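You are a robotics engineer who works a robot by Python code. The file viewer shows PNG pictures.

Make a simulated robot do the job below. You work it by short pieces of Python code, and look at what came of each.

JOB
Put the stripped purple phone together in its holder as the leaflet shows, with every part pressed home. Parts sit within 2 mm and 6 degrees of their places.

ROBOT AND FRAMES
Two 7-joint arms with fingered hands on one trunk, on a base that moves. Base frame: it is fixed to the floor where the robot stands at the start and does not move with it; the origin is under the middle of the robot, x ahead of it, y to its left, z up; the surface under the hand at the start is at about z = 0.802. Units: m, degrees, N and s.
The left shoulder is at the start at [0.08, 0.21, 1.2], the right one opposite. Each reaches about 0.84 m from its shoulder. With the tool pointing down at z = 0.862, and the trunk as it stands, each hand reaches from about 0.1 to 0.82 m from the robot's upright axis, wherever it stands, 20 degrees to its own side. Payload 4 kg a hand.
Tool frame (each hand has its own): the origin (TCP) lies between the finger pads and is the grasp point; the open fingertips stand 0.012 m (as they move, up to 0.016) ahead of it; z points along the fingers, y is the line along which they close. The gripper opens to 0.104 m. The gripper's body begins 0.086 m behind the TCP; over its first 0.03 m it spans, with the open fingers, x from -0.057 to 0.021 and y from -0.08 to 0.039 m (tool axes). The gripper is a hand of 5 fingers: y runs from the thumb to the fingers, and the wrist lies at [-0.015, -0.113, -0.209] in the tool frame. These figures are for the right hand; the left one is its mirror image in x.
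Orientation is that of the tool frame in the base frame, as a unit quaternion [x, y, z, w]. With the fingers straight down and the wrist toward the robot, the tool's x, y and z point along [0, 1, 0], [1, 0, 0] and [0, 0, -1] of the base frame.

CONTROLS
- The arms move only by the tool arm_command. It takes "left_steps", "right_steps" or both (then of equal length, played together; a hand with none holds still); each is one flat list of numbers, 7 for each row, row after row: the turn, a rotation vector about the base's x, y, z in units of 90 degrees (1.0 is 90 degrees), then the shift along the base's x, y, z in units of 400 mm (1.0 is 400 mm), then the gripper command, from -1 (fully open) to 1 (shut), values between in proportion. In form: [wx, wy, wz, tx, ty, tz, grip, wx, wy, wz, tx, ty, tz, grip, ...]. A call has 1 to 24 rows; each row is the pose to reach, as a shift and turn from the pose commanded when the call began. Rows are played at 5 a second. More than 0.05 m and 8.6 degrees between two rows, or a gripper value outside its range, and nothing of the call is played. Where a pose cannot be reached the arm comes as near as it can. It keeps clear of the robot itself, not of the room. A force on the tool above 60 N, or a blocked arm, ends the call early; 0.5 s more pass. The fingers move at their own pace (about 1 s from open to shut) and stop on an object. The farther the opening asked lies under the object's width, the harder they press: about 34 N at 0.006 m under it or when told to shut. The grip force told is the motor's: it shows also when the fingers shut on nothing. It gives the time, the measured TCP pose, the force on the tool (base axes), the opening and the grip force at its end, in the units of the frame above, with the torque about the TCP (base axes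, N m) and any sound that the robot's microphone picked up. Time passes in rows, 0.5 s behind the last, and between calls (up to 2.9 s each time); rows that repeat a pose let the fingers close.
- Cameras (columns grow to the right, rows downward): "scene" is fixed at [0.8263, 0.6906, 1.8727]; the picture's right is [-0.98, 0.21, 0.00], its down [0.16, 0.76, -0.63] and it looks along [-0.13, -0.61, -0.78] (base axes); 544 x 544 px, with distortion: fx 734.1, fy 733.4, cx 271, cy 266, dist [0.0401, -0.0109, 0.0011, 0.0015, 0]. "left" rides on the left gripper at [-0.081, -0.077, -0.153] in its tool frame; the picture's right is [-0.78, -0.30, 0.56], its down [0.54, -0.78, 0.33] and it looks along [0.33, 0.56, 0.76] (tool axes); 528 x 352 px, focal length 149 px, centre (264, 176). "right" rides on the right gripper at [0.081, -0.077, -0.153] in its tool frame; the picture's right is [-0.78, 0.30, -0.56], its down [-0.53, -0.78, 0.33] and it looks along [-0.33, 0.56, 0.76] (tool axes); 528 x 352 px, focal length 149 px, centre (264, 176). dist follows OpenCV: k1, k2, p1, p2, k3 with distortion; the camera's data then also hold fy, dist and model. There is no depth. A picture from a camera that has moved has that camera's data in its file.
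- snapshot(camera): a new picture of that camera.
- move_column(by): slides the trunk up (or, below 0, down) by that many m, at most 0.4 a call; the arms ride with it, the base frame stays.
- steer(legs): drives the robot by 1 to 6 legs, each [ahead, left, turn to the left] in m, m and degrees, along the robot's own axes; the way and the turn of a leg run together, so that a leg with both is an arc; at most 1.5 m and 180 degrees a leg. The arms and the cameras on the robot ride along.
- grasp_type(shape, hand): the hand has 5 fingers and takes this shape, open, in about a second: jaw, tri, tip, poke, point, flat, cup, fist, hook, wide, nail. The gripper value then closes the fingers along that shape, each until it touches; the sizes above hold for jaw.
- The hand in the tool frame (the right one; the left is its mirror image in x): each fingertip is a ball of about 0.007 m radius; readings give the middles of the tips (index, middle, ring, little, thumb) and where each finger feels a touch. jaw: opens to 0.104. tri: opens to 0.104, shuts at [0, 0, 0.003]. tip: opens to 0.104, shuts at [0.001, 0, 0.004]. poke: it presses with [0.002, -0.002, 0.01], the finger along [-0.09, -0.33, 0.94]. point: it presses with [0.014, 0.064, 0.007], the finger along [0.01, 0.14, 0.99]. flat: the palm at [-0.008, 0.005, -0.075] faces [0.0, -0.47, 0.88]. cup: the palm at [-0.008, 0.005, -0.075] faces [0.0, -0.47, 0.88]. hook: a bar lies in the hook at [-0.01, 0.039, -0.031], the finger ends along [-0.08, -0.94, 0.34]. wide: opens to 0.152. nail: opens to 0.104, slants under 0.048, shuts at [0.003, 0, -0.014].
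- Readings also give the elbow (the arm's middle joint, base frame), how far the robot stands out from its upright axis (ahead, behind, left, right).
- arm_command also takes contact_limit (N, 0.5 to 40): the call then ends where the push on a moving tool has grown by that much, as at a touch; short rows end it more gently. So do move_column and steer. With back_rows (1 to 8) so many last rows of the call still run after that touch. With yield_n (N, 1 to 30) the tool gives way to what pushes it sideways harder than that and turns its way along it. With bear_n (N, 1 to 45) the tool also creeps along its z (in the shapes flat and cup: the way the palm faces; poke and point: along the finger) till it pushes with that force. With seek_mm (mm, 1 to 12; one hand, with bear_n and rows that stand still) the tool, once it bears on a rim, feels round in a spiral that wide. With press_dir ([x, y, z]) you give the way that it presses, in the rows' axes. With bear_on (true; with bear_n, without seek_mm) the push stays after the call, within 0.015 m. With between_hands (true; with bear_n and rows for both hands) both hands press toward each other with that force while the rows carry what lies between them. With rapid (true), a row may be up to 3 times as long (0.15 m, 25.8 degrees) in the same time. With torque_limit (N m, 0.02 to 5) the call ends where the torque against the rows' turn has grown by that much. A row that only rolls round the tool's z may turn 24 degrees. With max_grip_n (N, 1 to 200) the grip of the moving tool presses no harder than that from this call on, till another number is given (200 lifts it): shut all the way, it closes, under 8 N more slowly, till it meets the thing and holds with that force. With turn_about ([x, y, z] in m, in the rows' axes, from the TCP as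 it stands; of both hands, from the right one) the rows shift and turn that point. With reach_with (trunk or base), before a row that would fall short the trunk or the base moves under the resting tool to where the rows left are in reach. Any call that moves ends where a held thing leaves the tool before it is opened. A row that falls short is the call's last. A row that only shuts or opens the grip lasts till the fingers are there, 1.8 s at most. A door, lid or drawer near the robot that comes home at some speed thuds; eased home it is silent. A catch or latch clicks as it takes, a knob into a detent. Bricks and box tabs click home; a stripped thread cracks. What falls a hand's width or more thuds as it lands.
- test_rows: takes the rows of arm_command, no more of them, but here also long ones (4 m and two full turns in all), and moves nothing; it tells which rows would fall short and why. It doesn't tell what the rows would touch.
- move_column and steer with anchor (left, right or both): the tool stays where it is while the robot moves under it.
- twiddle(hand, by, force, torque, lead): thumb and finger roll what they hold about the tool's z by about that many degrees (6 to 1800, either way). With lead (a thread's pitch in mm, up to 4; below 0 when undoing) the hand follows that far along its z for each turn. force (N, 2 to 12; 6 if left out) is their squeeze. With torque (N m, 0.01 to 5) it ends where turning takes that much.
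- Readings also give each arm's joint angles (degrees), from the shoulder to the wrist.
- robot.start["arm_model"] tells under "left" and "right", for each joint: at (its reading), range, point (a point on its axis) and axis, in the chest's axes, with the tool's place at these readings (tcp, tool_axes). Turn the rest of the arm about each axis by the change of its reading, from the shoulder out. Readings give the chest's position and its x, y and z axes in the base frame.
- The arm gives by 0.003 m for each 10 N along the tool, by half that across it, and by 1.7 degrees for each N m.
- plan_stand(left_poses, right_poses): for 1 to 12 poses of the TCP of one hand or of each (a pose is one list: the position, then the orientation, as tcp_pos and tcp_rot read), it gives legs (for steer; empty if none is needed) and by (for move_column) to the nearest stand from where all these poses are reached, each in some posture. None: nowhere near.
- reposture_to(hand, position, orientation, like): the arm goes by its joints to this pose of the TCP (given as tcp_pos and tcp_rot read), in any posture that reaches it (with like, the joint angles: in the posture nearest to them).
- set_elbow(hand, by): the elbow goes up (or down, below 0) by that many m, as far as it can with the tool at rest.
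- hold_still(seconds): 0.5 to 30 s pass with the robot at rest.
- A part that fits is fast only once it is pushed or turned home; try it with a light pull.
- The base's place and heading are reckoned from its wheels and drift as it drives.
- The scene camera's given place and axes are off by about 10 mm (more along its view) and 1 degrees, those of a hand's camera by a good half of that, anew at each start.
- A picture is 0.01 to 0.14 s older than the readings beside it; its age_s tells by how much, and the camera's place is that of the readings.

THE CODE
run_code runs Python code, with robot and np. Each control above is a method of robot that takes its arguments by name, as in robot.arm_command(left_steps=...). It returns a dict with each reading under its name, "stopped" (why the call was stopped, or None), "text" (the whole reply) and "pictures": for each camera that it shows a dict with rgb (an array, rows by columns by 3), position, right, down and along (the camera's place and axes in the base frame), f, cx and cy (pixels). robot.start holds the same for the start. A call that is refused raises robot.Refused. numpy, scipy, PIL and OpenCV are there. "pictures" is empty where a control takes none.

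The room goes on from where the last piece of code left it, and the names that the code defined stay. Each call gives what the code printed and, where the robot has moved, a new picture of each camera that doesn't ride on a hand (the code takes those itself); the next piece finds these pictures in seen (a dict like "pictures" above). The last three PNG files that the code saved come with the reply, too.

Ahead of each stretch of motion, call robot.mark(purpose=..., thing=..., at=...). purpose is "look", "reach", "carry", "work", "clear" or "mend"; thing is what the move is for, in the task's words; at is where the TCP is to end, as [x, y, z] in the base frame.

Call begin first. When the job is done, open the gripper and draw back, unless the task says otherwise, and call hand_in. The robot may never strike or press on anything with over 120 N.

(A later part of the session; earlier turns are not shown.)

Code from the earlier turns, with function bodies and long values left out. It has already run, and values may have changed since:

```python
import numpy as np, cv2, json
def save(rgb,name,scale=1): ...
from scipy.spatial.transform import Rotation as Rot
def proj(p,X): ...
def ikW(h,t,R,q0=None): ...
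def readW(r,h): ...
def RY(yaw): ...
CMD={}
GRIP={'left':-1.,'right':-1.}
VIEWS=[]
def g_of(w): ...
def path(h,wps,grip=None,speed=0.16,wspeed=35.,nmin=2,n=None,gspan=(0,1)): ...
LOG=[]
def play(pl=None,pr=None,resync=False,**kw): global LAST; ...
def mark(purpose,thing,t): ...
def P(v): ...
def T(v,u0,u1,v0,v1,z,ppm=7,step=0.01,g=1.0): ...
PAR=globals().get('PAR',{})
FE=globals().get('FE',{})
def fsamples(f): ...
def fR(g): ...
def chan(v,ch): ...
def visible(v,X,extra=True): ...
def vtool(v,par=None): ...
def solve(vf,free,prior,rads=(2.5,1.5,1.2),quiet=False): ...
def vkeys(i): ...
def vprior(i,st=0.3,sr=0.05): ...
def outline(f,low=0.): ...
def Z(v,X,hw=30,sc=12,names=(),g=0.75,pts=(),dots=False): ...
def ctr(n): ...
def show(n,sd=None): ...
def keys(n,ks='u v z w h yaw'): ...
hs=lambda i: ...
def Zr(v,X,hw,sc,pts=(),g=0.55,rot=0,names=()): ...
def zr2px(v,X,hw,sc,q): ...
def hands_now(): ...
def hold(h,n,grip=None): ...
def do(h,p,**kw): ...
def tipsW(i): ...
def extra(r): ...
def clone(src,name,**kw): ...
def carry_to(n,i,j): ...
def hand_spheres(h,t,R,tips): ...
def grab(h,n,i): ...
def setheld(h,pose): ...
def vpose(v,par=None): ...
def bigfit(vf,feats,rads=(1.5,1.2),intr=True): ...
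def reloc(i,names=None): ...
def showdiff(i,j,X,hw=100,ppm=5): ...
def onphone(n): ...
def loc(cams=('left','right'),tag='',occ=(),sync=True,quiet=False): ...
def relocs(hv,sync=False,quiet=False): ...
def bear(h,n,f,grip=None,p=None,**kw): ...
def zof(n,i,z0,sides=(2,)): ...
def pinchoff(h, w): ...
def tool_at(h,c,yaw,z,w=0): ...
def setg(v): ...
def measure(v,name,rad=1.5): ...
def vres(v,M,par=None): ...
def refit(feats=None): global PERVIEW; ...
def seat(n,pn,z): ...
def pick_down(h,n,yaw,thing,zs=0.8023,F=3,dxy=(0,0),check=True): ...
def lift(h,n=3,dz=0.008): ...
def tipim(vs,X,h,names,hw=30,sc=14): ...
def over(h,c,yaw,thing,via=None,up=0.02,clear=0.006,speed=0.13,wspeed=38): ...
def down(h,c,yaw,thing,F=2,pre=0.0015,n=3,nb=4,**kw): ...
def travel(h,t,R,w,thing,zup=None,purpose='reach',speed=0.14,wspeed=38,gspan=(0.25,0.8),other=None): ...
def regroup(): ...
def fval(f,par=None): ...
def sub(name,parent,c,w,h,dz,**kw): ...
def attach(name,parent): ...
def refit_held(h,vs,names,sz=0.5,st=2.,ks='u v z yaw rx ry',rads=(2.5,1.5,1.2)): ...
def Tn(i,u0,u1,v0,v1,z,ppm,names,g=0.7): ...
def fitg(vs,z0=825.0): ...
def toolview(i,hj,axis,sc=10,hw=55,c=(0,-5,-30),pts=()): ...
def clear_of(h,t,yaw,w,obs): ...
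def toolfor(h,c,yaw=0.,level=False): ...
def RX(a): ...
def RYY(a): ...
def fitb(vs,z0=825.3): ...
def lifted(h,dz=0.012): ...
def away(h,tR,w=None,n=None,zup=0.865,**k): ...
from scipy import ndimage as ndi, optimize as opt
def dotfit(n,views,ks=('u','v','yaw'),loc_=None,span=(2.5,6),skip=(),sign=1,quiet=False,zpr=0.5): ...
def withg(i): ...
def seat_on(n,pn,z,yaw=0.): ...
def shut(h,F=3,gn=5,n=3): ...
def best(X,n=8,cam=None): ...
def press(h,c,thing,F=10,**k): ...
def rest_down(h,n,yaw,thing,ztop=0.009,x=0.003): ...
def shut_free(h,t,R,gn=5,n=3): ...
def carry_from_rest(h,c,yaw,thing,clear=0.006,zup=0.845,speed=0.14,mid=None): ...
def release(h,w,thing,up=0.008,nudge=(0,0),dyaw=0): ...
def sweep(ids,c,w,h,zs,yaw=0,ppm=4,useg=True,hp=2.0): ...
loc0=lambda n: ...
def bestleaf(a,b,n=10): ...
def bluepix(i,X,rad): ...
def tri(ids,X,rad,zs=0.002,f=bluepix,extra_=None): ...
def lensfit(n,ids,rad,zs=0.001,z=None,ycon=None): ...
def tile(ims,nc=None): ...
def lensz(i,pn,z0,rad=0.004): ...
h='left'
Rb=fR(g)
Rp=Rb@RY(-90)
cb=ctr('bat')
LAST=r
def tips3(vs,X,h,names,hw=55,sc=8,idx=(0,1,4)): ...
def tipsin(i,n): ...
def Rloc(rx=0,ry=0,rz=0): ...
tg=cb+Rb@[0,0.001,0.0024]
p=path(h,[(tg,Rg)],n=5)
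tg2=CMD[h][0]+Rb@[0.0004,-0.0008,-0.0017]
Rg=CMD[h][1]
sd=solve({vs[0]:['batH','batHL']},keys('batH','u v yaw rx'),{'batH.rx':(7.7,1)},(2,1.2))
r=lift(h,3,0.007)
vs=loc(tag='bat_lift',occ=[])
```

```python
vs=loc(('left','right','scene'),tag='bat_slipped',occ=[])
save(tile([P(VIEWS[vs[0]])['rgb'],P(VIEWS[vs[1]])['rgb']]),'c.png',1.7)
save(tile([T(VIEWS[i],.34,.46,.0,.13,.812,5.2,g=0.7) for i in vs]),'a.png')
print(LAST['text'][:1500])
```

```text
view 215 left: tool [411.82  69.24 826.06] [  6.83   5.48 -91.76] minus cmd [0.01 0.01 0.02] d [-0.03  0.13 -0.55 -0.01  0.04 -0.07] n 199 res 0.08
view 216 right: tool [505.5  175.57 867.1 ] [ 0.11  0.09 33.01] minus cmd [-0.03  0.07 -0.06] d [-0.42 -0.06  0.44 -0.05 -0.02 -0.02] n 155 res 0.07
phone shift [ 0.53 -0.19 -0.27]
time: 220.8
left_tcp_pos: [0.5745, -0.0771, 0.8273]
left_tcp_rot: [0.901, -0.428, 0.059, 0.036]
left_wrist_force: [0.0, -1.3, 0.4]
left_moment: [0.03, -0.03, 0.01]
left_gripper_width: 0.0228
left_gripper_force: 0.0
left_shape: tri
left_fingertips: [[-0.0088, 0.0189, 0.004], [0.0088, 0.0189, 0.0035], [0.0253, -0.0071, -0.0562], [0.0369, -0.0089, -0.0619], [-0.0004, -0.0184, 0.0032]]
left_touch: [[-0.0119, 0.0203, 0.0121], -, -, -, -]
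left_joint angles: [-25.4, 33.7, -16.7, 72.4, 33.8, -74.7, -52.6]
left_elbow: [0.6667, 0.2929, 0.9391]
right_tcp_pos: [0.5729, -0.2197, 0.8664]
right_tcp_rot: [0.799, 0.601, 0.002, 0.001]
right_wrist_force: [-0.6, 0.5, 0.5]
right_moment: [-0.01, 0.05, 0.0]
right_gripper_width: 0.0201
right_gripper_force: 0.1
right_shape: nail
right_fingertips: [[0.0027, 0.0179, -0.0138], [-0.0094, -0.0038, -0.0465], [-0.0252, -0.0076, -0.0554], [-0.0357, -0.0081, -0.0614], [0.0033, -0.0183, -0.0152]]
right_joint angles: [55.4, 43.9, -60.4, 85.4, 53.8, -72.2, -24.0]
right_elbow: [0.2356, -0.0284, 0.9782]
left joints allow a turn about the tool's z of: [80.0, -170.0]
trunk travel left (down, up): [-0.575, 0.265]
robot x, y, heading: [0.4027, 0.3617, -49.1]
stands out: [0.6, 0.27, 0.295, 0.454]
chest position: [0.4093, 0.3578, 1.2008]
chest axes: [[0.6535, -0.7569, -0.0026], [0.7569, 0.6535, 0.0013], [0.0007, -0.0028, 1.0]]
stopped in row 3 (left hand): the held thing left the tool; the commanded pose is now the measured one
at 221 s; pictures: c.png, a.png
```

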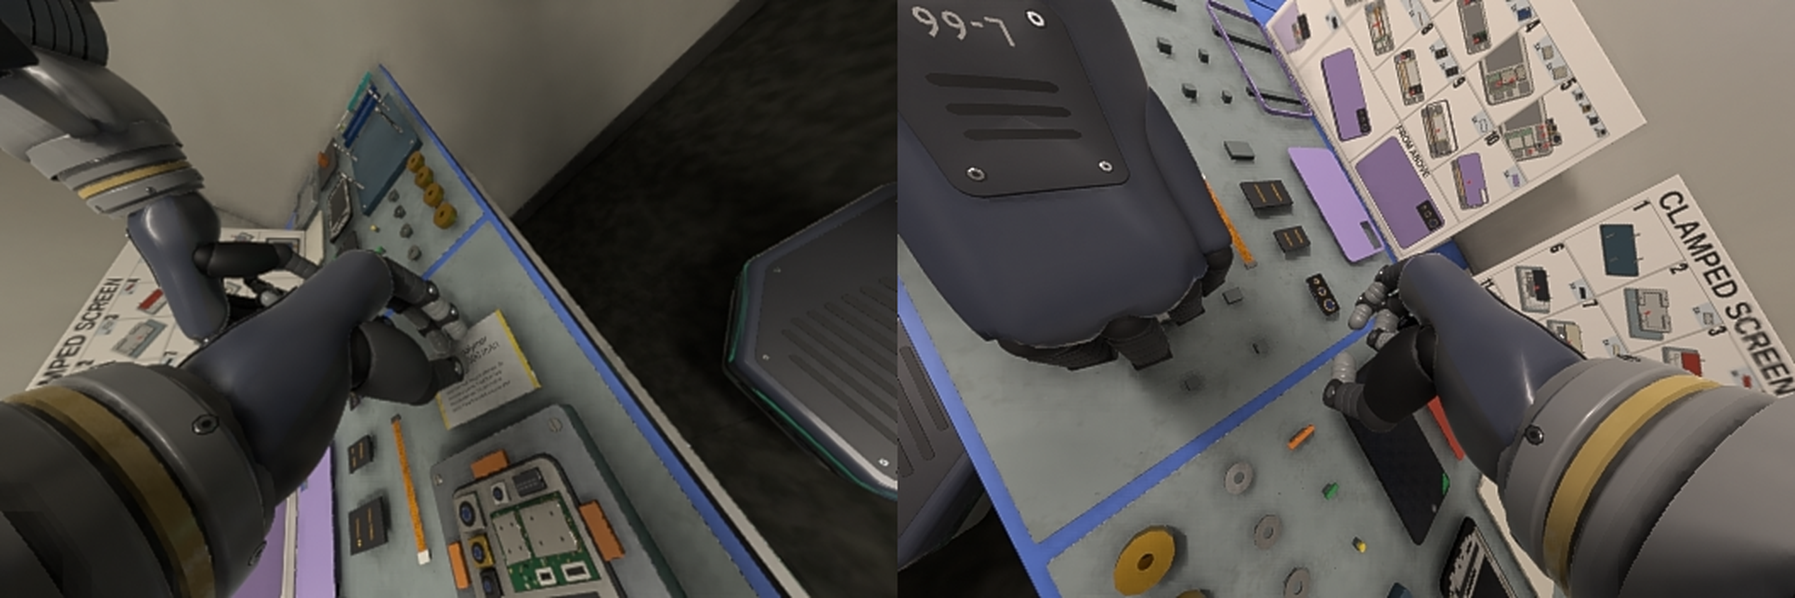

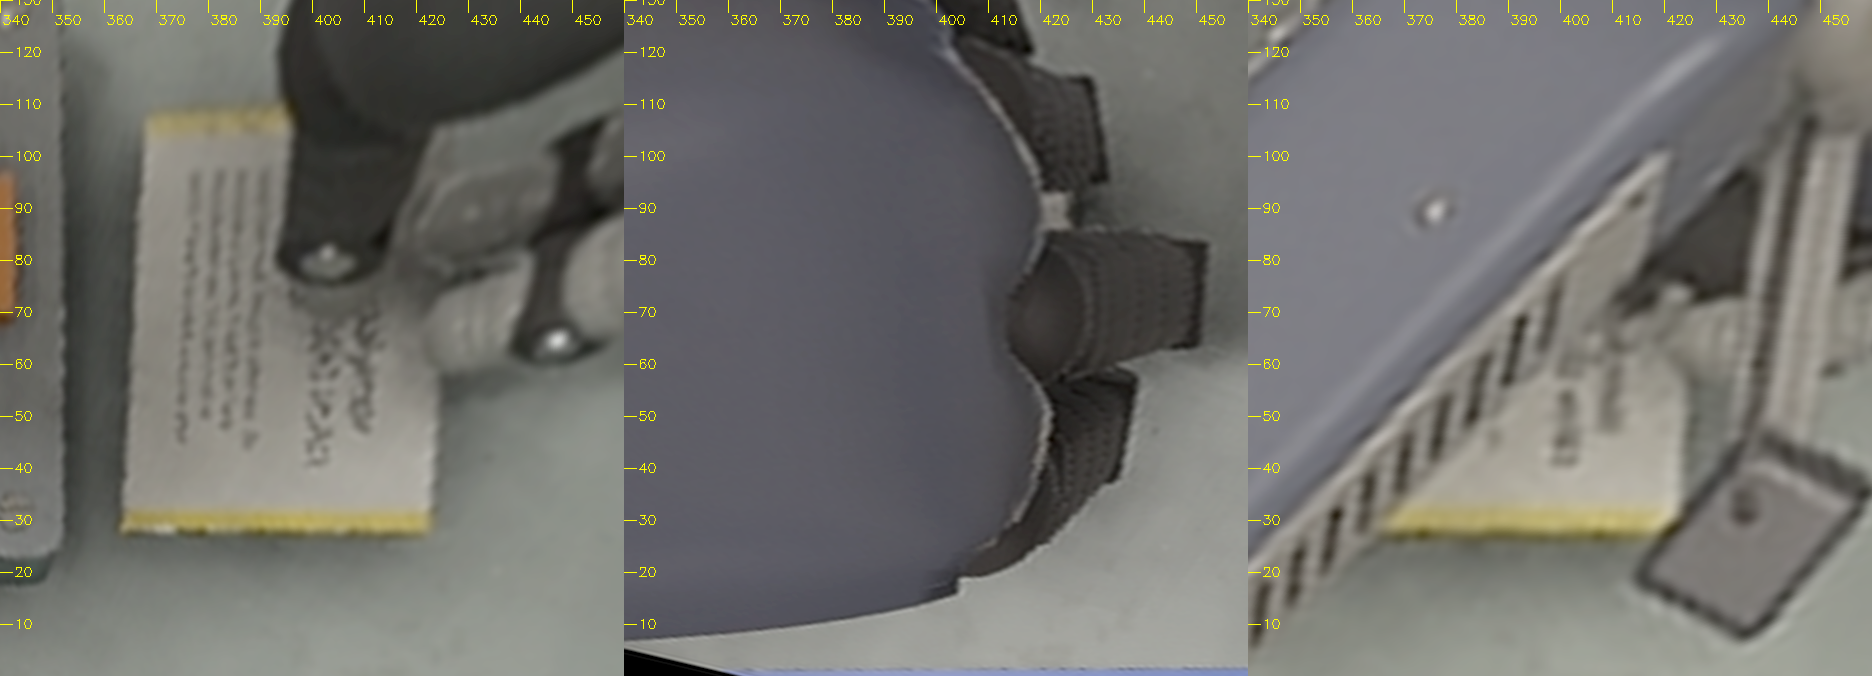

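```python
def maketpl(n,i,ppm=2.,pad=-0.5):
    g=fval(FE[n]); R=fR(g); c=ctr(n); w,hh=g['w']+2*pad,g['h']+2*pad
    a,b=np.meshgrid(np.arange(-w/2,w/2+.01,1/ppm),np.arange(-hh/2,hh/2+.01,1/ppm)); L=np.stack([a,b,0*a],-1)
    q=proj(VIEWS[i]['pose'],c+L.reshape(-1,3)@R.T/1000); rgb=P(VIEWS[i])['rgb'].astype(float)
    return L,np.stack([ndi.map_coordinates(rgb[...,k],[q[:,1],q[:,0]],order=3) for k in range(3)],-1).reshape(*a.shape,3)
def tplfit(n,tpl,masks,ks=('u','v','z','yaw','rx','ry'),prior={},sigs=(4,2,1.2),ppm=2.):
    L,Tm=tpl; f=FE[n]; kk=[f['k'][k] for k in ks]; x=np.array([PAR[k] for k in kk],float)
    def feat_(im,s,m):
        Y=np.log(im@[.3,.59,.11]+5); C=np.log(im[...,0]+5)-np.log(im[...,2]+5); o=[]
        for A,wt in ((Y,1),(C,0.6)):
            b=lambda s_: ndi.gaussian_filter(A*m,s_)/np.maximum(ndi.gaussian_filter(m*1.,s_),1e-3)
            o.append(wt*(b(s)-b(s*3+3))[m])
        return np.concatenate(o)
    rg={i:P(VIEWS[i])['rgb'].astype(float) for i in masks}; M={i:m(L[...,0],L[...,1]) for i,m in masks.items()}
    for s in sigs:
        tf={i:feat_(Tm,s,M[i]) for i in M}
        def res(x):
            par=dict(PAR); par.update(zip(kk,x)); g=fval(f,par); X=(np.array([g['u'],g['v'],g['z']])+L.reshape(-1,3)@fR(g).T)/1000; o=[]
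            for i in M:
                q=proj(VIEWS[i]['pose'],X); im=np.stack([ndi.map_coordinates(rg[i][...,k],[q[:,1],q[:,0]],order=1,mode='nearest') for k in range(3)],-1).reshape(Tm.shape)
                a=feat_(im,s,M[i]); o.append((a/a.std()-tf[i]/tf[i].std())/(2*s))
            return np.concatenate(o+[[(x[ks.index(k)]-m)/sd for k,(m,sd) in prior.items()]])
        r=opt.least_squares(res,x,diff_step=None,x_scale=1.0,jac='3-point',loss='soft_l1',f_scale=0.5,max_nfev=30); x=r.x
    PAR.update(zip(kk,map(float,x))); cov=np.linalg.inv(r.jac.T@r.jac)*np.mean(r.fun**2)*(2*s)**2*3
    print(n,' '.join(f'{k}={a:.2f}±{b:.2f}' for k,a,b in zip(ks,x,np.sqrt(np.diag(cov)))),'rms',round(float(np.sqrt(np.mean(r.fun**2))*2*s),2))
PAR.update({'bat.u':411.67,'bat.v':68.42,'bat.z':811.88,'bat.yaw':-1.93,'bat.rx':7.71,'bat.ry':0.19})
TB=maketpl('bat',191)
PAR.update({'bat.u':393.8,'bat.v':68.5,'bat.z':810.8,'bat.yaw':-1.,'bat.rx':0.,'bat.ry':-8.})
sd=solve({215:['bat','batL']},keys('bat','u v yaw'),{},(5,3,2)); show('bat',sd)
tplfit('bat',TB,{215:lambda a,b:(b<-14)|(a<-6)})
save(tile([Zr(215,ctr('bat'),55,8,names=['bat']),Zr(217,ctr('bat'),55,8,names=['bat'])]),'a.png')
g=fval(FE['bat']); print([( (ctr('bat')*1000+fR(g)@[a*29,b*41,0]).round(1)) for a in(-1,1) for b in (-1,1)])
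for hh in ('left','right'):
    print(hh,'pick',ikW(hh,np.array([.408,.068,.814]),RYY(-8)@RY(-1)))
    print(hh,'place',ikW(hh,np.array([.243,.087,.837]),RX(9)@RY(90)))
print([(np.round(j['range'],0)) for j in robot.start['arm_model']['left']['joints']] if 'joints' in robot.start['arm_model']['left'] else robot.start['arm_model']['left'].keys())
```

```text
fit {215: (27, 0.19)}
bat u=395.18±0.16 v=69.12±0.08 w=57.16 h=80.90 z=810.80 yaw=-3.31±0.19 t=0.00 ry=-8.00
bat u=395.93±0.08 v=70.47±0.15 z=808.73±0.24 yaw=-3.23±0.08 rx=0.42±0.22 ry=-6.89±0.29 rms 0.46
[array([364.9,  31.2, 804.9]), array([369.5, 113. , 805.5]), array([422.4,  27.9, 811.9]), array([427. , 109.8, 812.5])]
left pick (array([-49.25858577,  26.92178982,  -4.73919854,  77.58510475,
       -23.09767304, -76.22332259,  55.6763272 ]), np.float64(0.004161714367906736), np.float64(38.776677406652084))
left place (array([-77.89926309,  60.2872807 ,  79.5355824 ,  65.47130136,
       -96.74113442, -88.90126857, 108.88525443]), np.float64(0.06819965693037552), np.float64(26.09873142899221))
right pick (array([ 1.32781982e+01, -3.65996280e-02, -2.92724391e+01,  1.10101974e+02,
       -1.68023486e+01, -7.61600531e+01,  1.32544416e+01]), np.float64(0.0029526508864390812), np.float64(36.898025930390716))
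right place (array([ 30.5514981 ,  46.95974152, -77.44631792,  87.47793747,
        65.64832319, -64.61268548, -47.32361613]), np.float64(0.013252053960945004), np.float64(50.387314524921166))
dict_keys(['at', 'range', 'point', 'axis', 'slides', 'tcp', 'tool_axes'])
at 221 s; pictures: a.png
```

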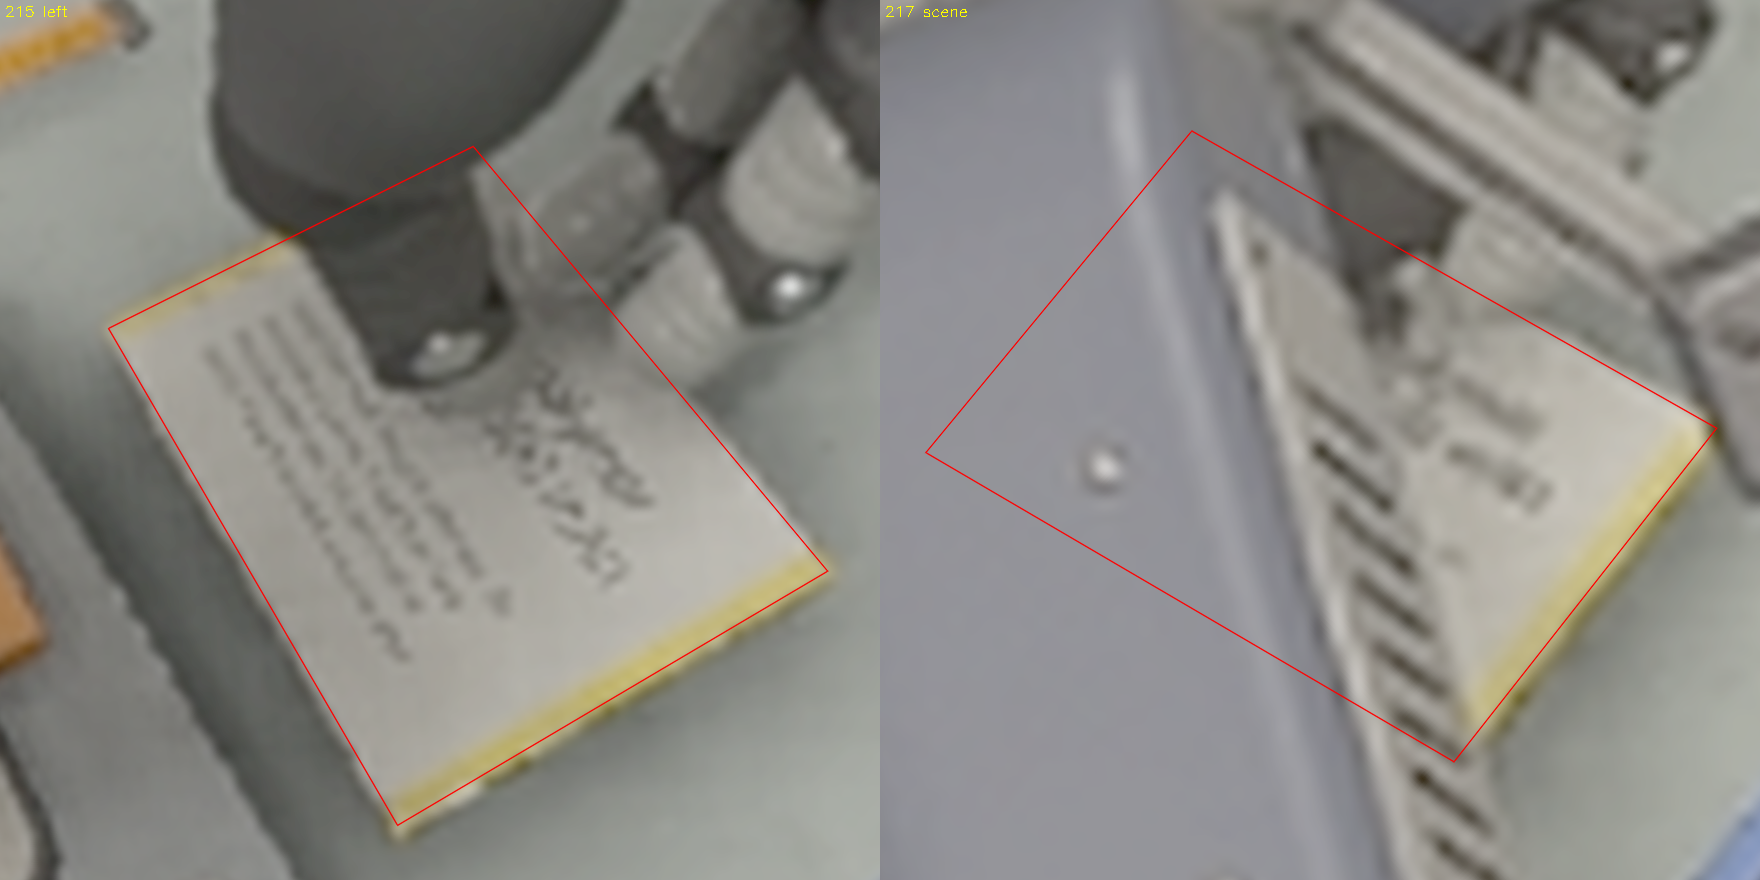

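```python
h='left'; t0,R0=CMD[h]
show('bflex'); tf,Rf=tool_at(h,ctr('bflex'),PAR['bflex.yaw'],0.832)
mark('clear','the battery',tf)
pl=[(t0+[0,0,0.008],R0,GRIP[h])]
sv=CMD[h]; CMD[h]=(pl[0][0],R0)
pl+=path(h,[(t0+[-0.012,0,0.036],RY(-86)),(np.array([.30,.066,.872]),RY(-58)),(np.array([.11,.061,.86]),RY(-6)),(tf,Rf)],speed=0.16); CMD[h]=sv
r=do(h,pl)
vs=loc(tag='bat_look',occ=[])
sd=solve({i:['bat','batL'] for i in (215,vs[1])},keys('bat','u v z yaw rx ry'),{},(3,2,1.2)); show('bat',sd)
tplfit('bat',TB,{215:lambda a,b:(b<-14)|(a<-6),vs[1]:lambda a,b:a<99})
g=fval(FE['bat']); print([( (ctr('bat')*1000+fR(g)@[a*29,b*41,0]).round(1)) for a in(-1,1) for b in (-1,1)])
save(tile([Zr(vs[1],ctr('bat'),55,8,names=['bat']),Zr(vs[0],ctr('bat'),55,8,names=['bat'])]),'a.png')
save(tile([P(VIEWS[vs[0]])['rgb'],P(VIEWS[vs[1]])['rgb']]),'c.png',1.7)
```

```text
bflex u=72.49 v=59.42 w=84.00 h=5.59 z=805.10 yaw=1.06 t=0.00
[225.3] left read [ 69.7  58.9 832.6] [0.1 0.2 1. ] cmd [ 70.3  60.2 832. ] [-0.  -0.   1.1] F [ 0.7 -0.4 -0.4] w 0.0003 gf 10.1 stopped None {}
view 218 left: tool [ 68.95  59.04 831.92] [0.11 0.03 1.02] minus cmd [-1.32 -1.14 -0.08] d [-0.59  0.36 -0.56  0.05 -0.05  0.01] n 331 res 0.11
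view 219 right: tool [504.94 175.47 867.39] [ 0.12  0.06 33.  ] minus cmd [-0.56 -0.1   0.29] d [-0.48 -0.08  0.57 -0.03  0.03 -0.02] n 379 res 0.07
phone shift [ 0.2  -0.22 -0.23]
fit {215: (27, 0.16), 219: (46, 0.08)}
bat u=395.24±0.10 v=69.35±0.03 w=57.16 h=80.90 z=810.70±0.14 yaw=-3.16±0.09 t=0.00 rx=0.66±0.21 ry=-7.90±0.31
bat u=395.26±0.01 v=69.45±0.01 z=810.77±0.03 yaw=-3.46±0.03 rx=-0.01±0.06 ry=-7.98±0.08 rms 0.41
[array([364.1,  30.3, 806.7]), array([369.1, 112.1, 806.7]), array([421.4,  26.8, 814.8]), array([426.4, 108.6, 814.8])]
at 225 s; pictures: scene, a.png, c.png
```

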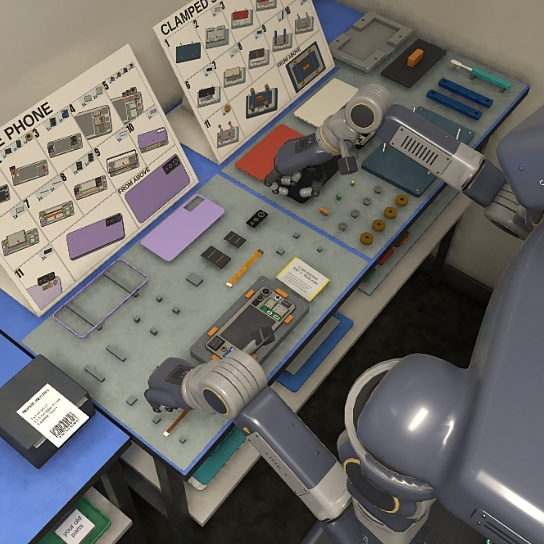

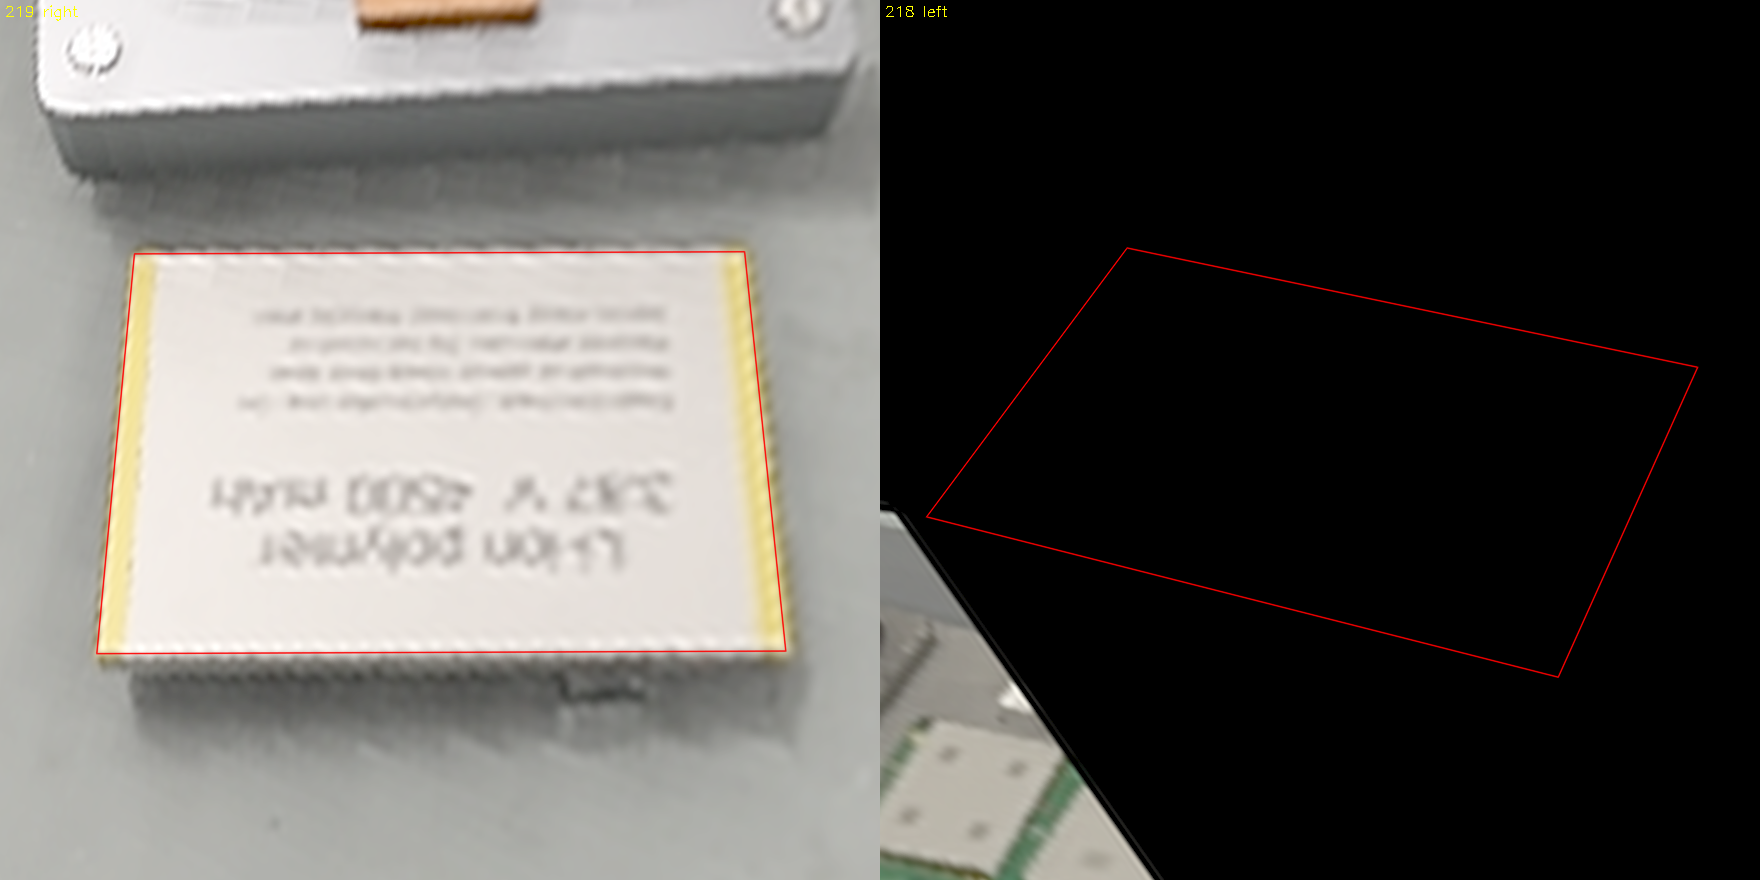

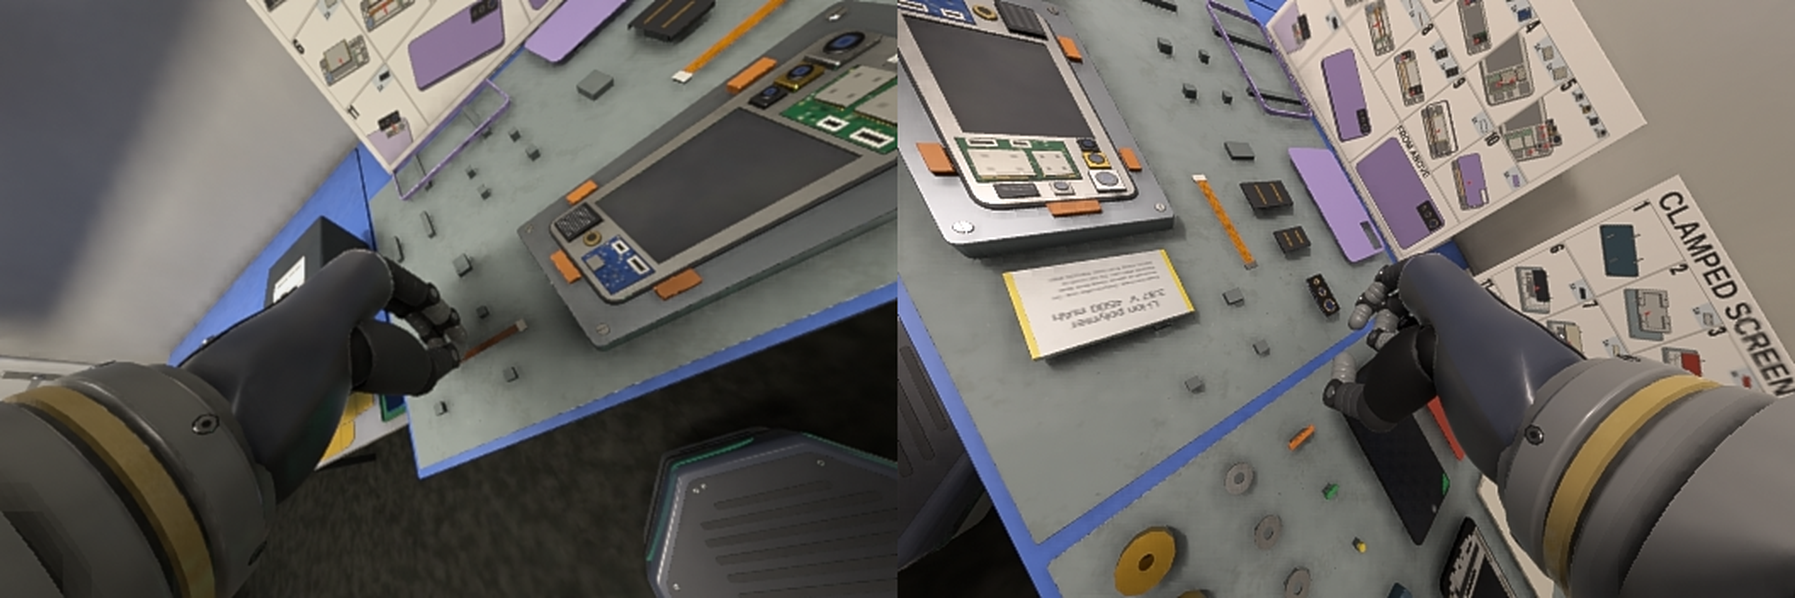

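```python
def shape(hh,s):
    global LAST
    r=robot.grasp_type(shape=s,hand=hh); LAST=r; GRIP[hh]=-1.; LOG.append({k:v for k,v in r.items() if k!='pictures'})
    print(hh,s,r[hh+'_fingertips'],r[hh+'_gripper_width'],r['stopped']); return r
h='right'; g=fval(FE['bat']); Rb=fR(g); cb=ctr('bat')
Rg=Rb@RY(0)@Rloc(rx=-0.8); tg=cb+Rb@[0.0145,0.001,0.0016]
mark('mend','the battery',tg)
shape('right','tri'); shape('left','nail')
th=tg+Rb@[0,0,0.018]
pr=path(h,[(np.array([.44,.105,.866]),Rot.from_matrix([Rg,Rg,RY(33)]).mean().as_matrix()),(th+[0,0,0.014],Rg),(th,Rg)],g_of(0.098),speed=0.13)
tf,Rf=tool_at('left',ctr('bflex'),PAR['bflex.yaw'],0.832)
pl=path('left',[(tf,Rf)],g_of(0.016),n=len(pr),gspan=(0,0.6))
r=play(pl,pr); print(r['right_fingertips'])
vs=loc(tag='bat_hover2',occ=[])
tplfit('bat',TB,{219:lambda a,b:a<99,vs[1]:lambda a,b:(a<0)})
print(tipsin(vs[1],'bat'))
save(tips3(vs,ctr('bat'),h,['bat'],65,8)[1],'a.png')
```

```text
right tri [[0.0076, 0.0583, 0.0027], [-0.0092, 0.0535, 0.0045], [-0.0252, -0.0076, -0.0554], [-0.0357, -0.0081, -0.0614], [0.0008, -0.0573, 0.0023]] 0.0992 None
left nail [[-0.0013, 0.0579, 0.0034], [0.0093, -0.0048, -0.0449], [0.0244, -0.0066, -0.0569], [0.0357, -0.0082, -0.0639], [0.0008, -0.0547, 0.0035]] 0.0993 None
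[229.0] left read [ 70.6  61.1 833.6] [0.1 0.1 1. ] cmd [ 70.3  60.2 832. ] [ 0.  -0.   1.1] F [ 0.5  0.9 -1.1] w 0.018 gf 2.3 stopped None {}
[229.0] right read [405.1  70.  831.5] [ 0.5 -8.1 -3.3] cmd [406.9  69.8 832.2] [ 0.5 -8.  -3.4] F [-0.2 -0.1 -0.4] w 0.0959 gf 0.1 stopped None {}
[[0.0071, 0.0558, 0.0043], [-0.0088, 0.0558, 0.0041], [-0.0252, -0.0076, -0.0554], [-0.0357, -0.0081, -0.0614], [0.0006, -0.0576, 0.0016]]
view 220 left: tool [ 70.84  60.97 832.79] [0.14 0.07 0.92] minus cmd [0.56 0.79 0.79] d [ 0.2  -0.23 -0.65  0.07  0.01 -0.03] n 320 res 0.1
view 221 right: tool [405.34  69.66 831.9 ] [ 0.55 -8.04 -3.3 ] minus cmd [-1.59 -0.1  -0.29] d [ 0.35 -0.98  0.15  0.06  0.03 -0.07] n 413 res 0.09
phone shift [ 0.29 -0.18 -0.23]
bat u=395.23±0.01 v=69.45±0.01 z=810.74±0.02 yaw=-3.43±0.03 rx=-0.10±0.06 ry=-8.15±0.08 rms 0.37
[[  5.8  56.6  16.1]
 [ 21.7  56.6  16.3]
 [ 38.3  -7.7  74.7]
 [ 48.8  -8.2  80.7]
 [ 12.4 -56.8  17. ]]
at 229 s; pictures: scene, a.png
```

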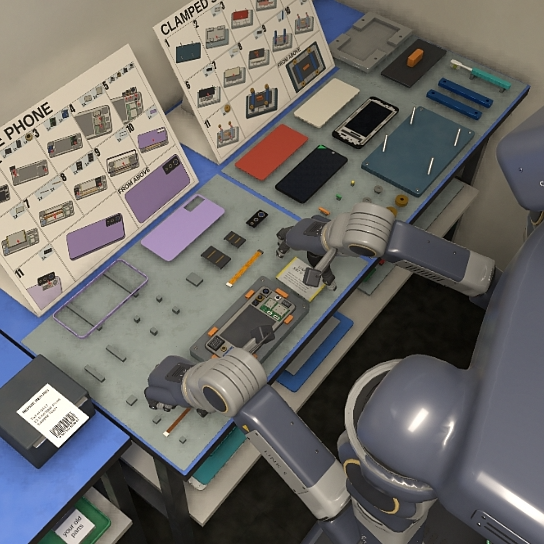

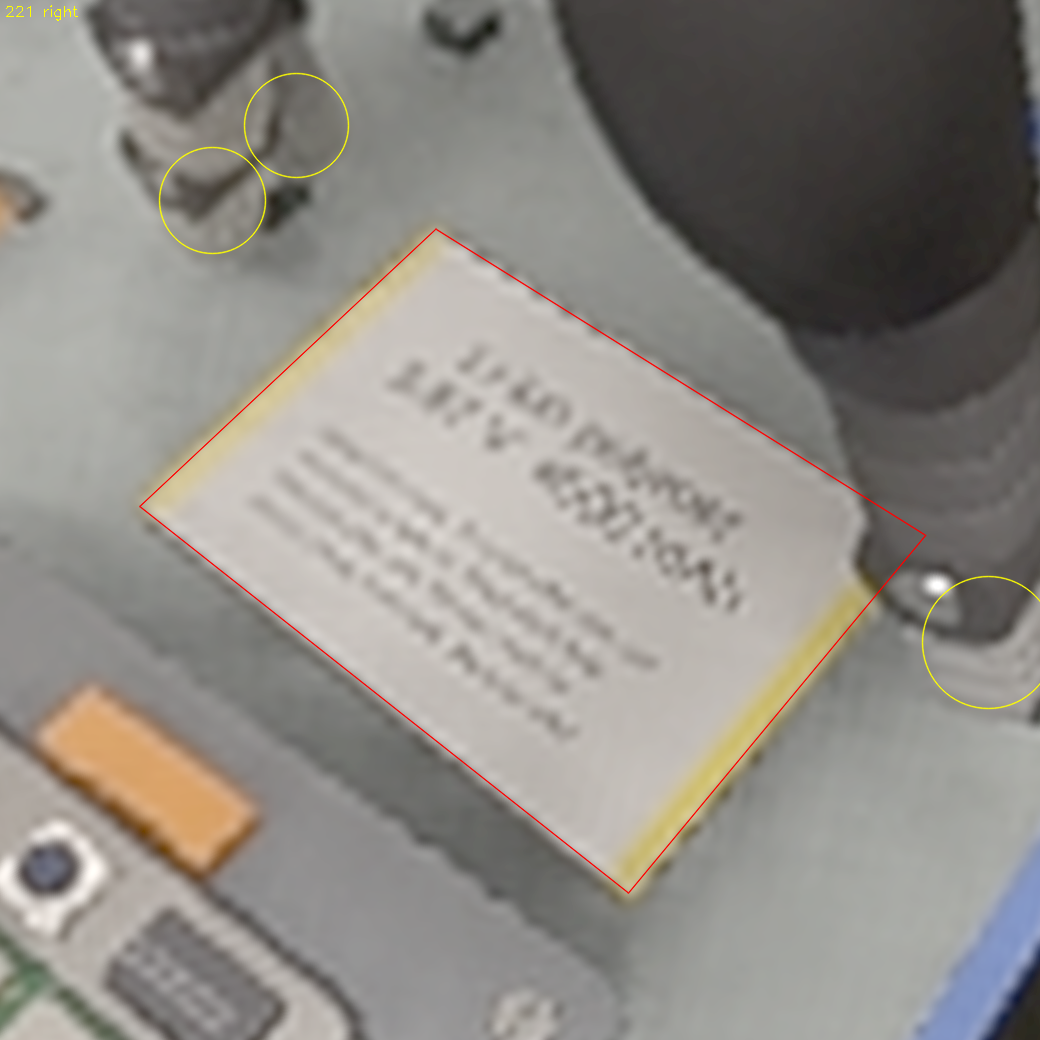

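```python
g=fval(FE['bat']); Rb=fR(g); cb=ctr('bat')
Rg=Rb@RY(0)@Rloc(rx=-1.15); tg=cb+Rb@[0.0145,0.0012,0.0011]
print([((tg+Rg@np.array(p)-cb)@Rb*1000).round(1) for p in ([0.0075,0.0558,0.0042],[-0.009,0.0558,0.0042],[0.0007,-0.0574,0.002])])
p=path(h,[(tg,Rg)],n=5); r=do(h,p+[p[-1]]); print(r['right_fingertips'])
vs=loc(tag='bat_down2',occ=[])
tplfit('bat',TB,{219:lambda a,b:a<99,vs[1]:lambda a,b:(a<0)})
print(tipsin(vs[1],'bat'),(tipsW(vs[1])[[0,1,4],2]*1000).round(1))
save(tips3(vs,ctr('bat'),h,['bat'],65,8)[1],'a.png')
```

```text
[array([ 7. , 57.1, -2. ]), array([23.5, 57.1, -2. ]), array([ 13.8, -56.1,  -2.1])]
[230.3] right read [408.6  69.7 814.4] [ 0.5 -8.1 -3.2] cmd [409.5  69.8 813.9] [ 0.8 -8.2 -3.3] F [-0.3 -0.5  0.4] w 0.0959 gf 0.0 stopped None {}
[[0.0071, 0.0558, 0.0043], [-0.0088, 0.0558, 0.0041], [-0.0252, -0.0076, -0.0554], [-0.0357, -0.0081, -0.0614], [0.0006, -0.0576, 0.0016]]
view 222 left: tool [ 70.63  60.83 832.71] [0.09 0.07 0.93] minus cmd [-0.2  -0.14 -0.08] d [ 0.2  -0.25 -0.61  0.03  0.02 -0.03] n 308 res 0.1
view 223 right: tool [409.68  69.97 814.12] [ 0.55 -8.05 -3.25] minus cmd [0.21 0.17 0.23] d [ 0.5  -0.12 -0.1   0.1   0.03 -0.07] n 398 res 0.08
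phone shift [ 0.28 -0.19 -0.26]
bat u=395.19±0.01 v=69.44±0.01 z=810.66±0.02 yaw=-3.39±0.03 rx=-0.12±0.06 ry=-8.12±0.08 rms 0.36
[[  7.6  57.2  -2. ]
 [ 23.5  57.2  -1.8]
 [ 40.1  -7.1  56.6]
 [ 50.6  -7.7  62.6]
 [ 14.2 -56.2  -1.1]] [809.6 812.  811.7]
at 230 s; pictures: scene, a.png
```

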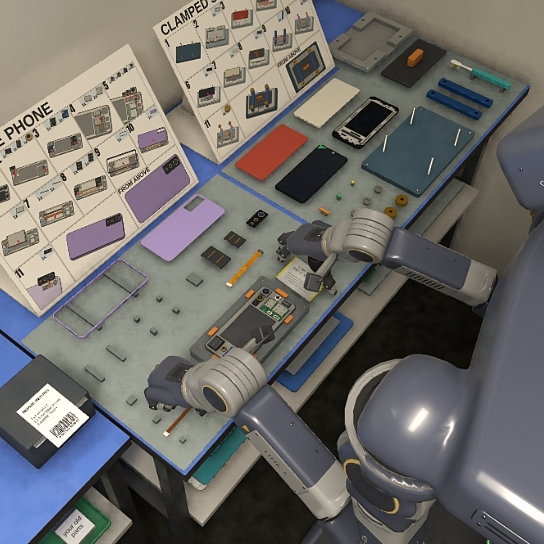

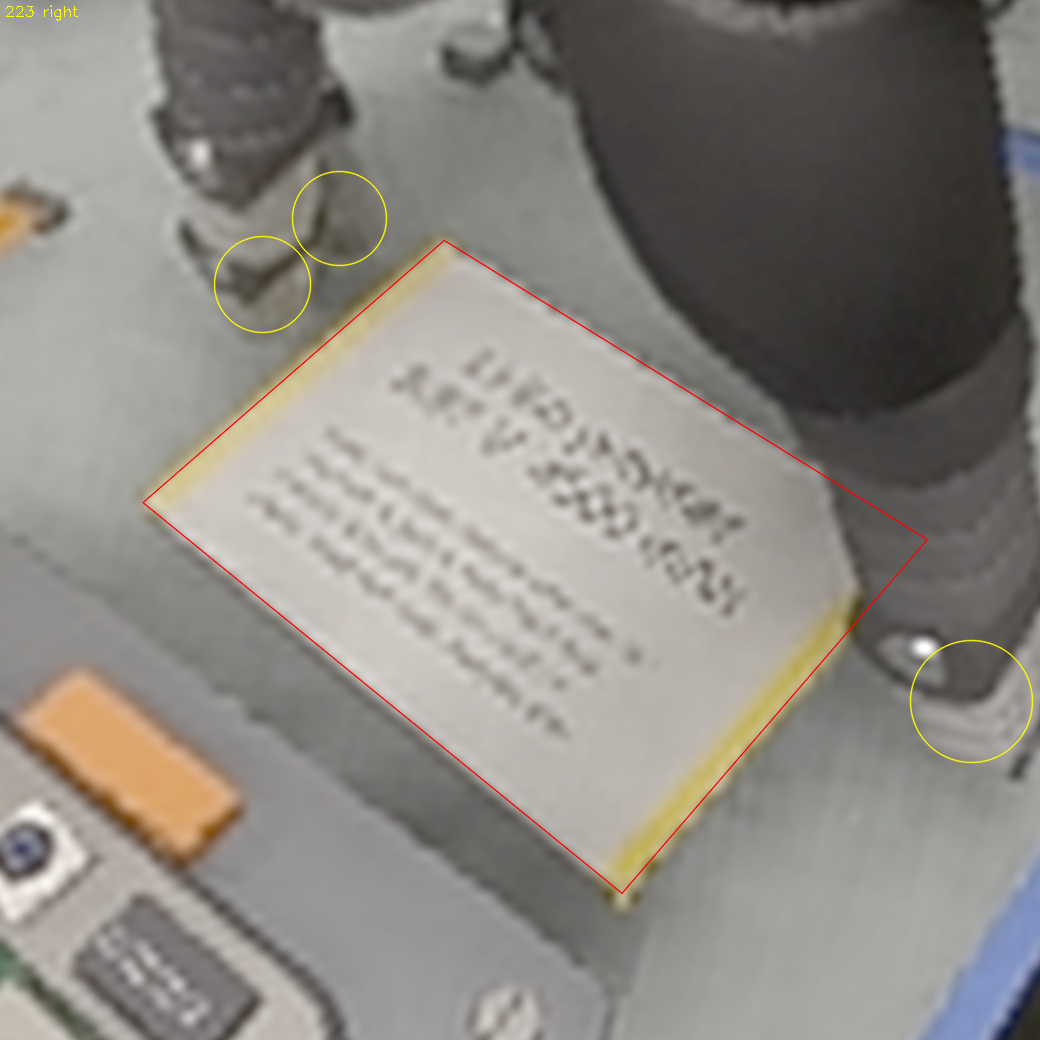

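```python
t0,R0=CMD[h]; R1=R0@Rloc(rx=-0.45); t1=t0+R0@[0,0.048,0.004]-R1@[0,0.048,0.004]+Rb@[0,0.0008,0]
r=do(h,[(t1,R1,g_of(0.088))]+[(t1,R1,g_of(0.075))]*3,max_grip_n=12); print(r['right_fingertips'])
vs=loc(tag='bat_shut2',occ=[])
clone('bat','batH'); FE['batHL']['k']=FE['batH']['k']
tplfit('batH',TB,{vs[1]:lambda a,b:(a<0)|((b>-10)&(a<24))},prior={'z':(810.7,0.05),'rx':(0,.3),'ry':(-8.1,.3)})
print(tipsin(vs[1],'batH')); grab(h,'batH',vs[1])
save(tips3(vs,ctr('batH'),h,['batH'],65,8)[1],'a.png')
```

```text
[231.6] right read [408.9  70.  814.8] [ 1.  -8.1 -3.3] cmd [409.8  70.7 813.7] [ 1.  -8.1 -3.2] F [ 0.9 -1.4  4. ] w 0.0818 gf 12.0 stopped None {'left_mean force': [0.07, -0.12, 0.04], 'right_mean force': [-0.62, 0.56, 1.83], 'right_touch': [[0.0091, 0.0433, 0.0071], [-0.0092, 0.0406, 0.0037], None, None, [0.0007, -0.0461, 0.005]]}
[[0.0086, 0.0453, 0.0055], [-0.0092, 0.0455, 0.0041], [-0.0247, -0.0071, -0.0568], [-0.0361, -0.0076, -0.0638], [-0.0001, -0.0477, 0.0023]]
view 224 left: tool [ 70.6   60.66 832.8 ] [0.16 0.05 0.92] minus cmd [-0.04 -0.17  0.09] d [ 0.24 -0.22 -0.68  0.08 -0.   -0.04] n 317 res 0.1
view 225 right: tool [410.01  70.18 814.45] [ 1.08 -8.06 -3.29] minus cmd [ 0.23 -0.55  0.71] d [ 0.42 -0.02  0.54  0.1   0.01 -0.06] n 398 res 0.08
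phone shift [ 0.28 -0.2  -0.27]
batH u=395.21±0.06 v=69.14±0.05 z=810.65±0.10 yaw=-3.85±0.06 rx=-0.32±0.11 ry=-7.87±0.15 rms 0.45
[[  6.1  47.4  -2.4]
 [ 23.9  47.7  -1. ]
 [ 39.7  -6.6  58.4]
 [ 51.1  -7.2  65.4]
 [ 15.5 -45.6  -2. ]]
in hand [15.09 -1.95  1.66] yaw -0.56
at 232 s; pictures: scene, a.png
```

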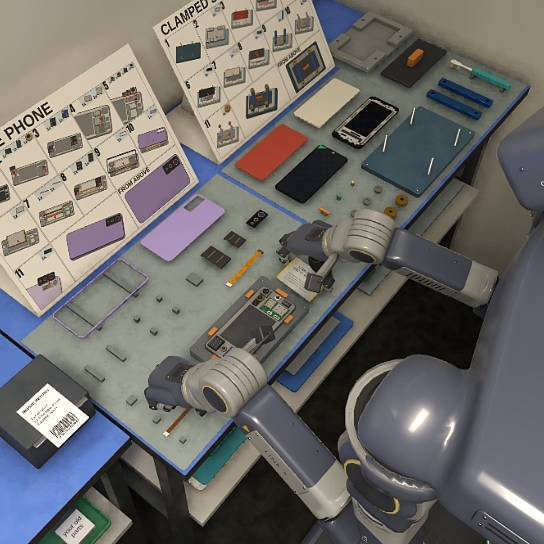

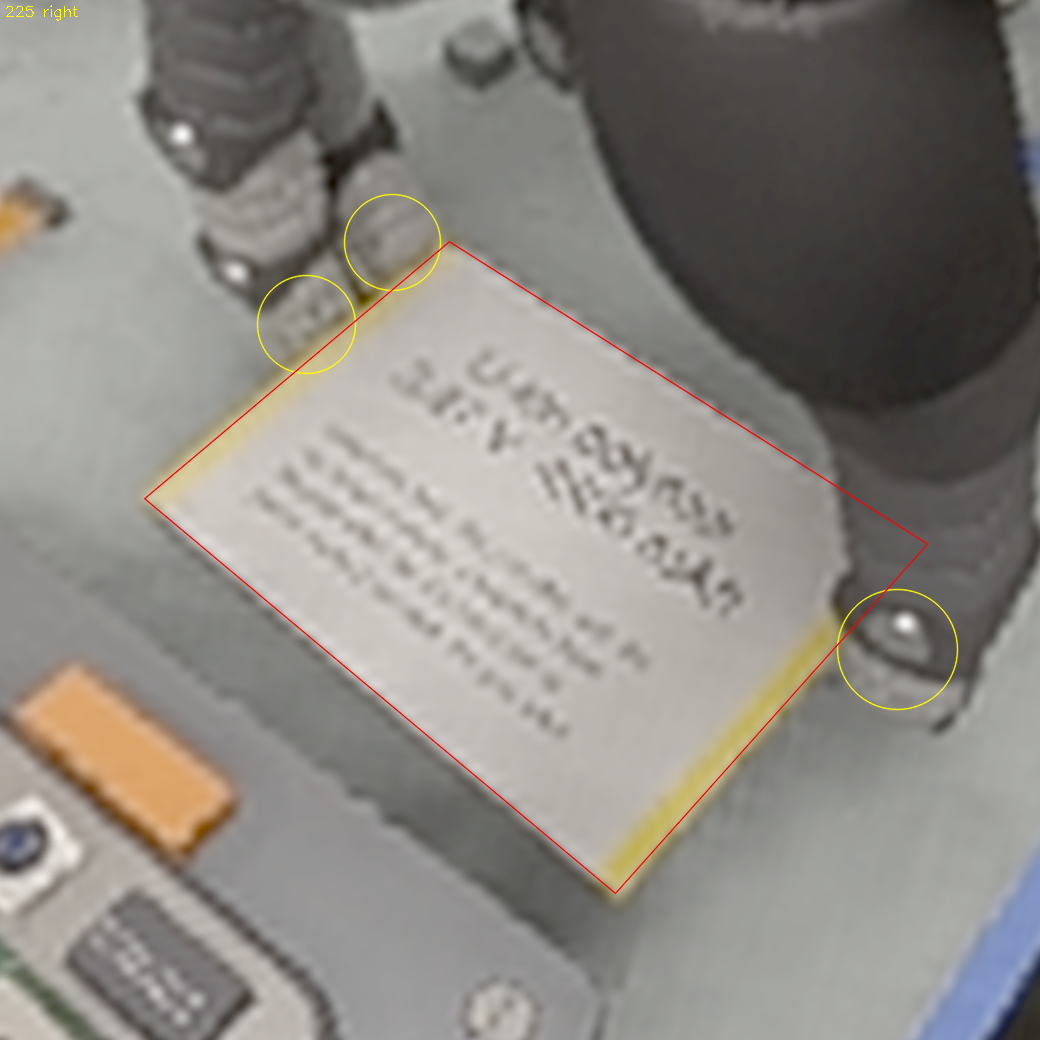

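```python
mark('carry','the battery',ctr('Pbat')+[0,0.014,0.012])
r=lift(h,3,0.005); print(r['right_fingertips'])
setheld(h,readW(r,h)); vs=loc(tag='bat_lift2',occ=[]); setheld(h,vtool(VIEWS[vs[1]])); show('batH')
g=fval(FE['batH']); MB=lambda a,b:(a<0)|((b>-10)&(a<24))
tplfit('batH',TB,{vs[1]:MB},prior={'z':(g['z'],0.3)})
print(tipsin(vs[1],'batH'))
save(tips3(vs,ctr('batH'),h,['batH'],65,8)[1],'a.png')
```

```text
[233.0] right read [411.4  70.4 828.4] [ 1.  -8.1 -3.4] cmd [410.   70.2 829.5] [ 1.1 -8.1 -3.3] F [-0.1  0.2 -1. ] w 0.0803 gf 12.1 stopped None {'right_touch': [[0.009, 0.0408, 0.0043], [-0.0091, 0.0396, 0.0037], None, None, [-0.0001, -0.0413, 0.0025]]}
[0.0093, 0.0449, 0.0043] [-0.0002, -0.0469, 0.0043]
[[0.0093, 0.0449, 0.0043], [-0.0092, 0.0455, 0.0041], [-0.0243, -0.0047, -0.0657], [-0.0365, -0.0051, -0.0699], [-0.0002, -0.0469, 0.0043]]
view 226 left: tool [ 70.7   60.85 832.8 ] [0.14 0.07 0.92] minus cmd [ 0.1   0.19 -0.  ] d [ 0.19 -0.18 -0.63  0.07  0.01 -0.04] n 319 res 0.1
view 227 right: tool [411.43  70.99 829.1 ] [ 1.19 -8.12 -3.33] minus cmd [ 1.42  0.81 -0.35] d [-0.24  0.11  0.2   0.1  -0.02 -0.02] n 408 res 0.08
phone shift [ 0.3  -0.19 -0.26]
batH u=396.64 v=69.97 w=57.16 h=80.90 z=825.29 yaw=-3.88 t=0.00 rx=-0.22 ry=-7.92
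batH u=396.45±0.12 v=70.45±0.10 z=824.81±0.21 yaw=-3.85±0.07 rx=0.30±0.16 ry=-8.80±0.18 rms 0.47
[[  5.7  46.5  -1.3]
 [ 24.2  47.2  -1.3]
 [ 40.6  -4.3  67.2]
 [ 52.8  -4.7  71.3]
 [ 15.9 -45.2  -3.3]]
at 233 s; pictures: scene, a.png
```

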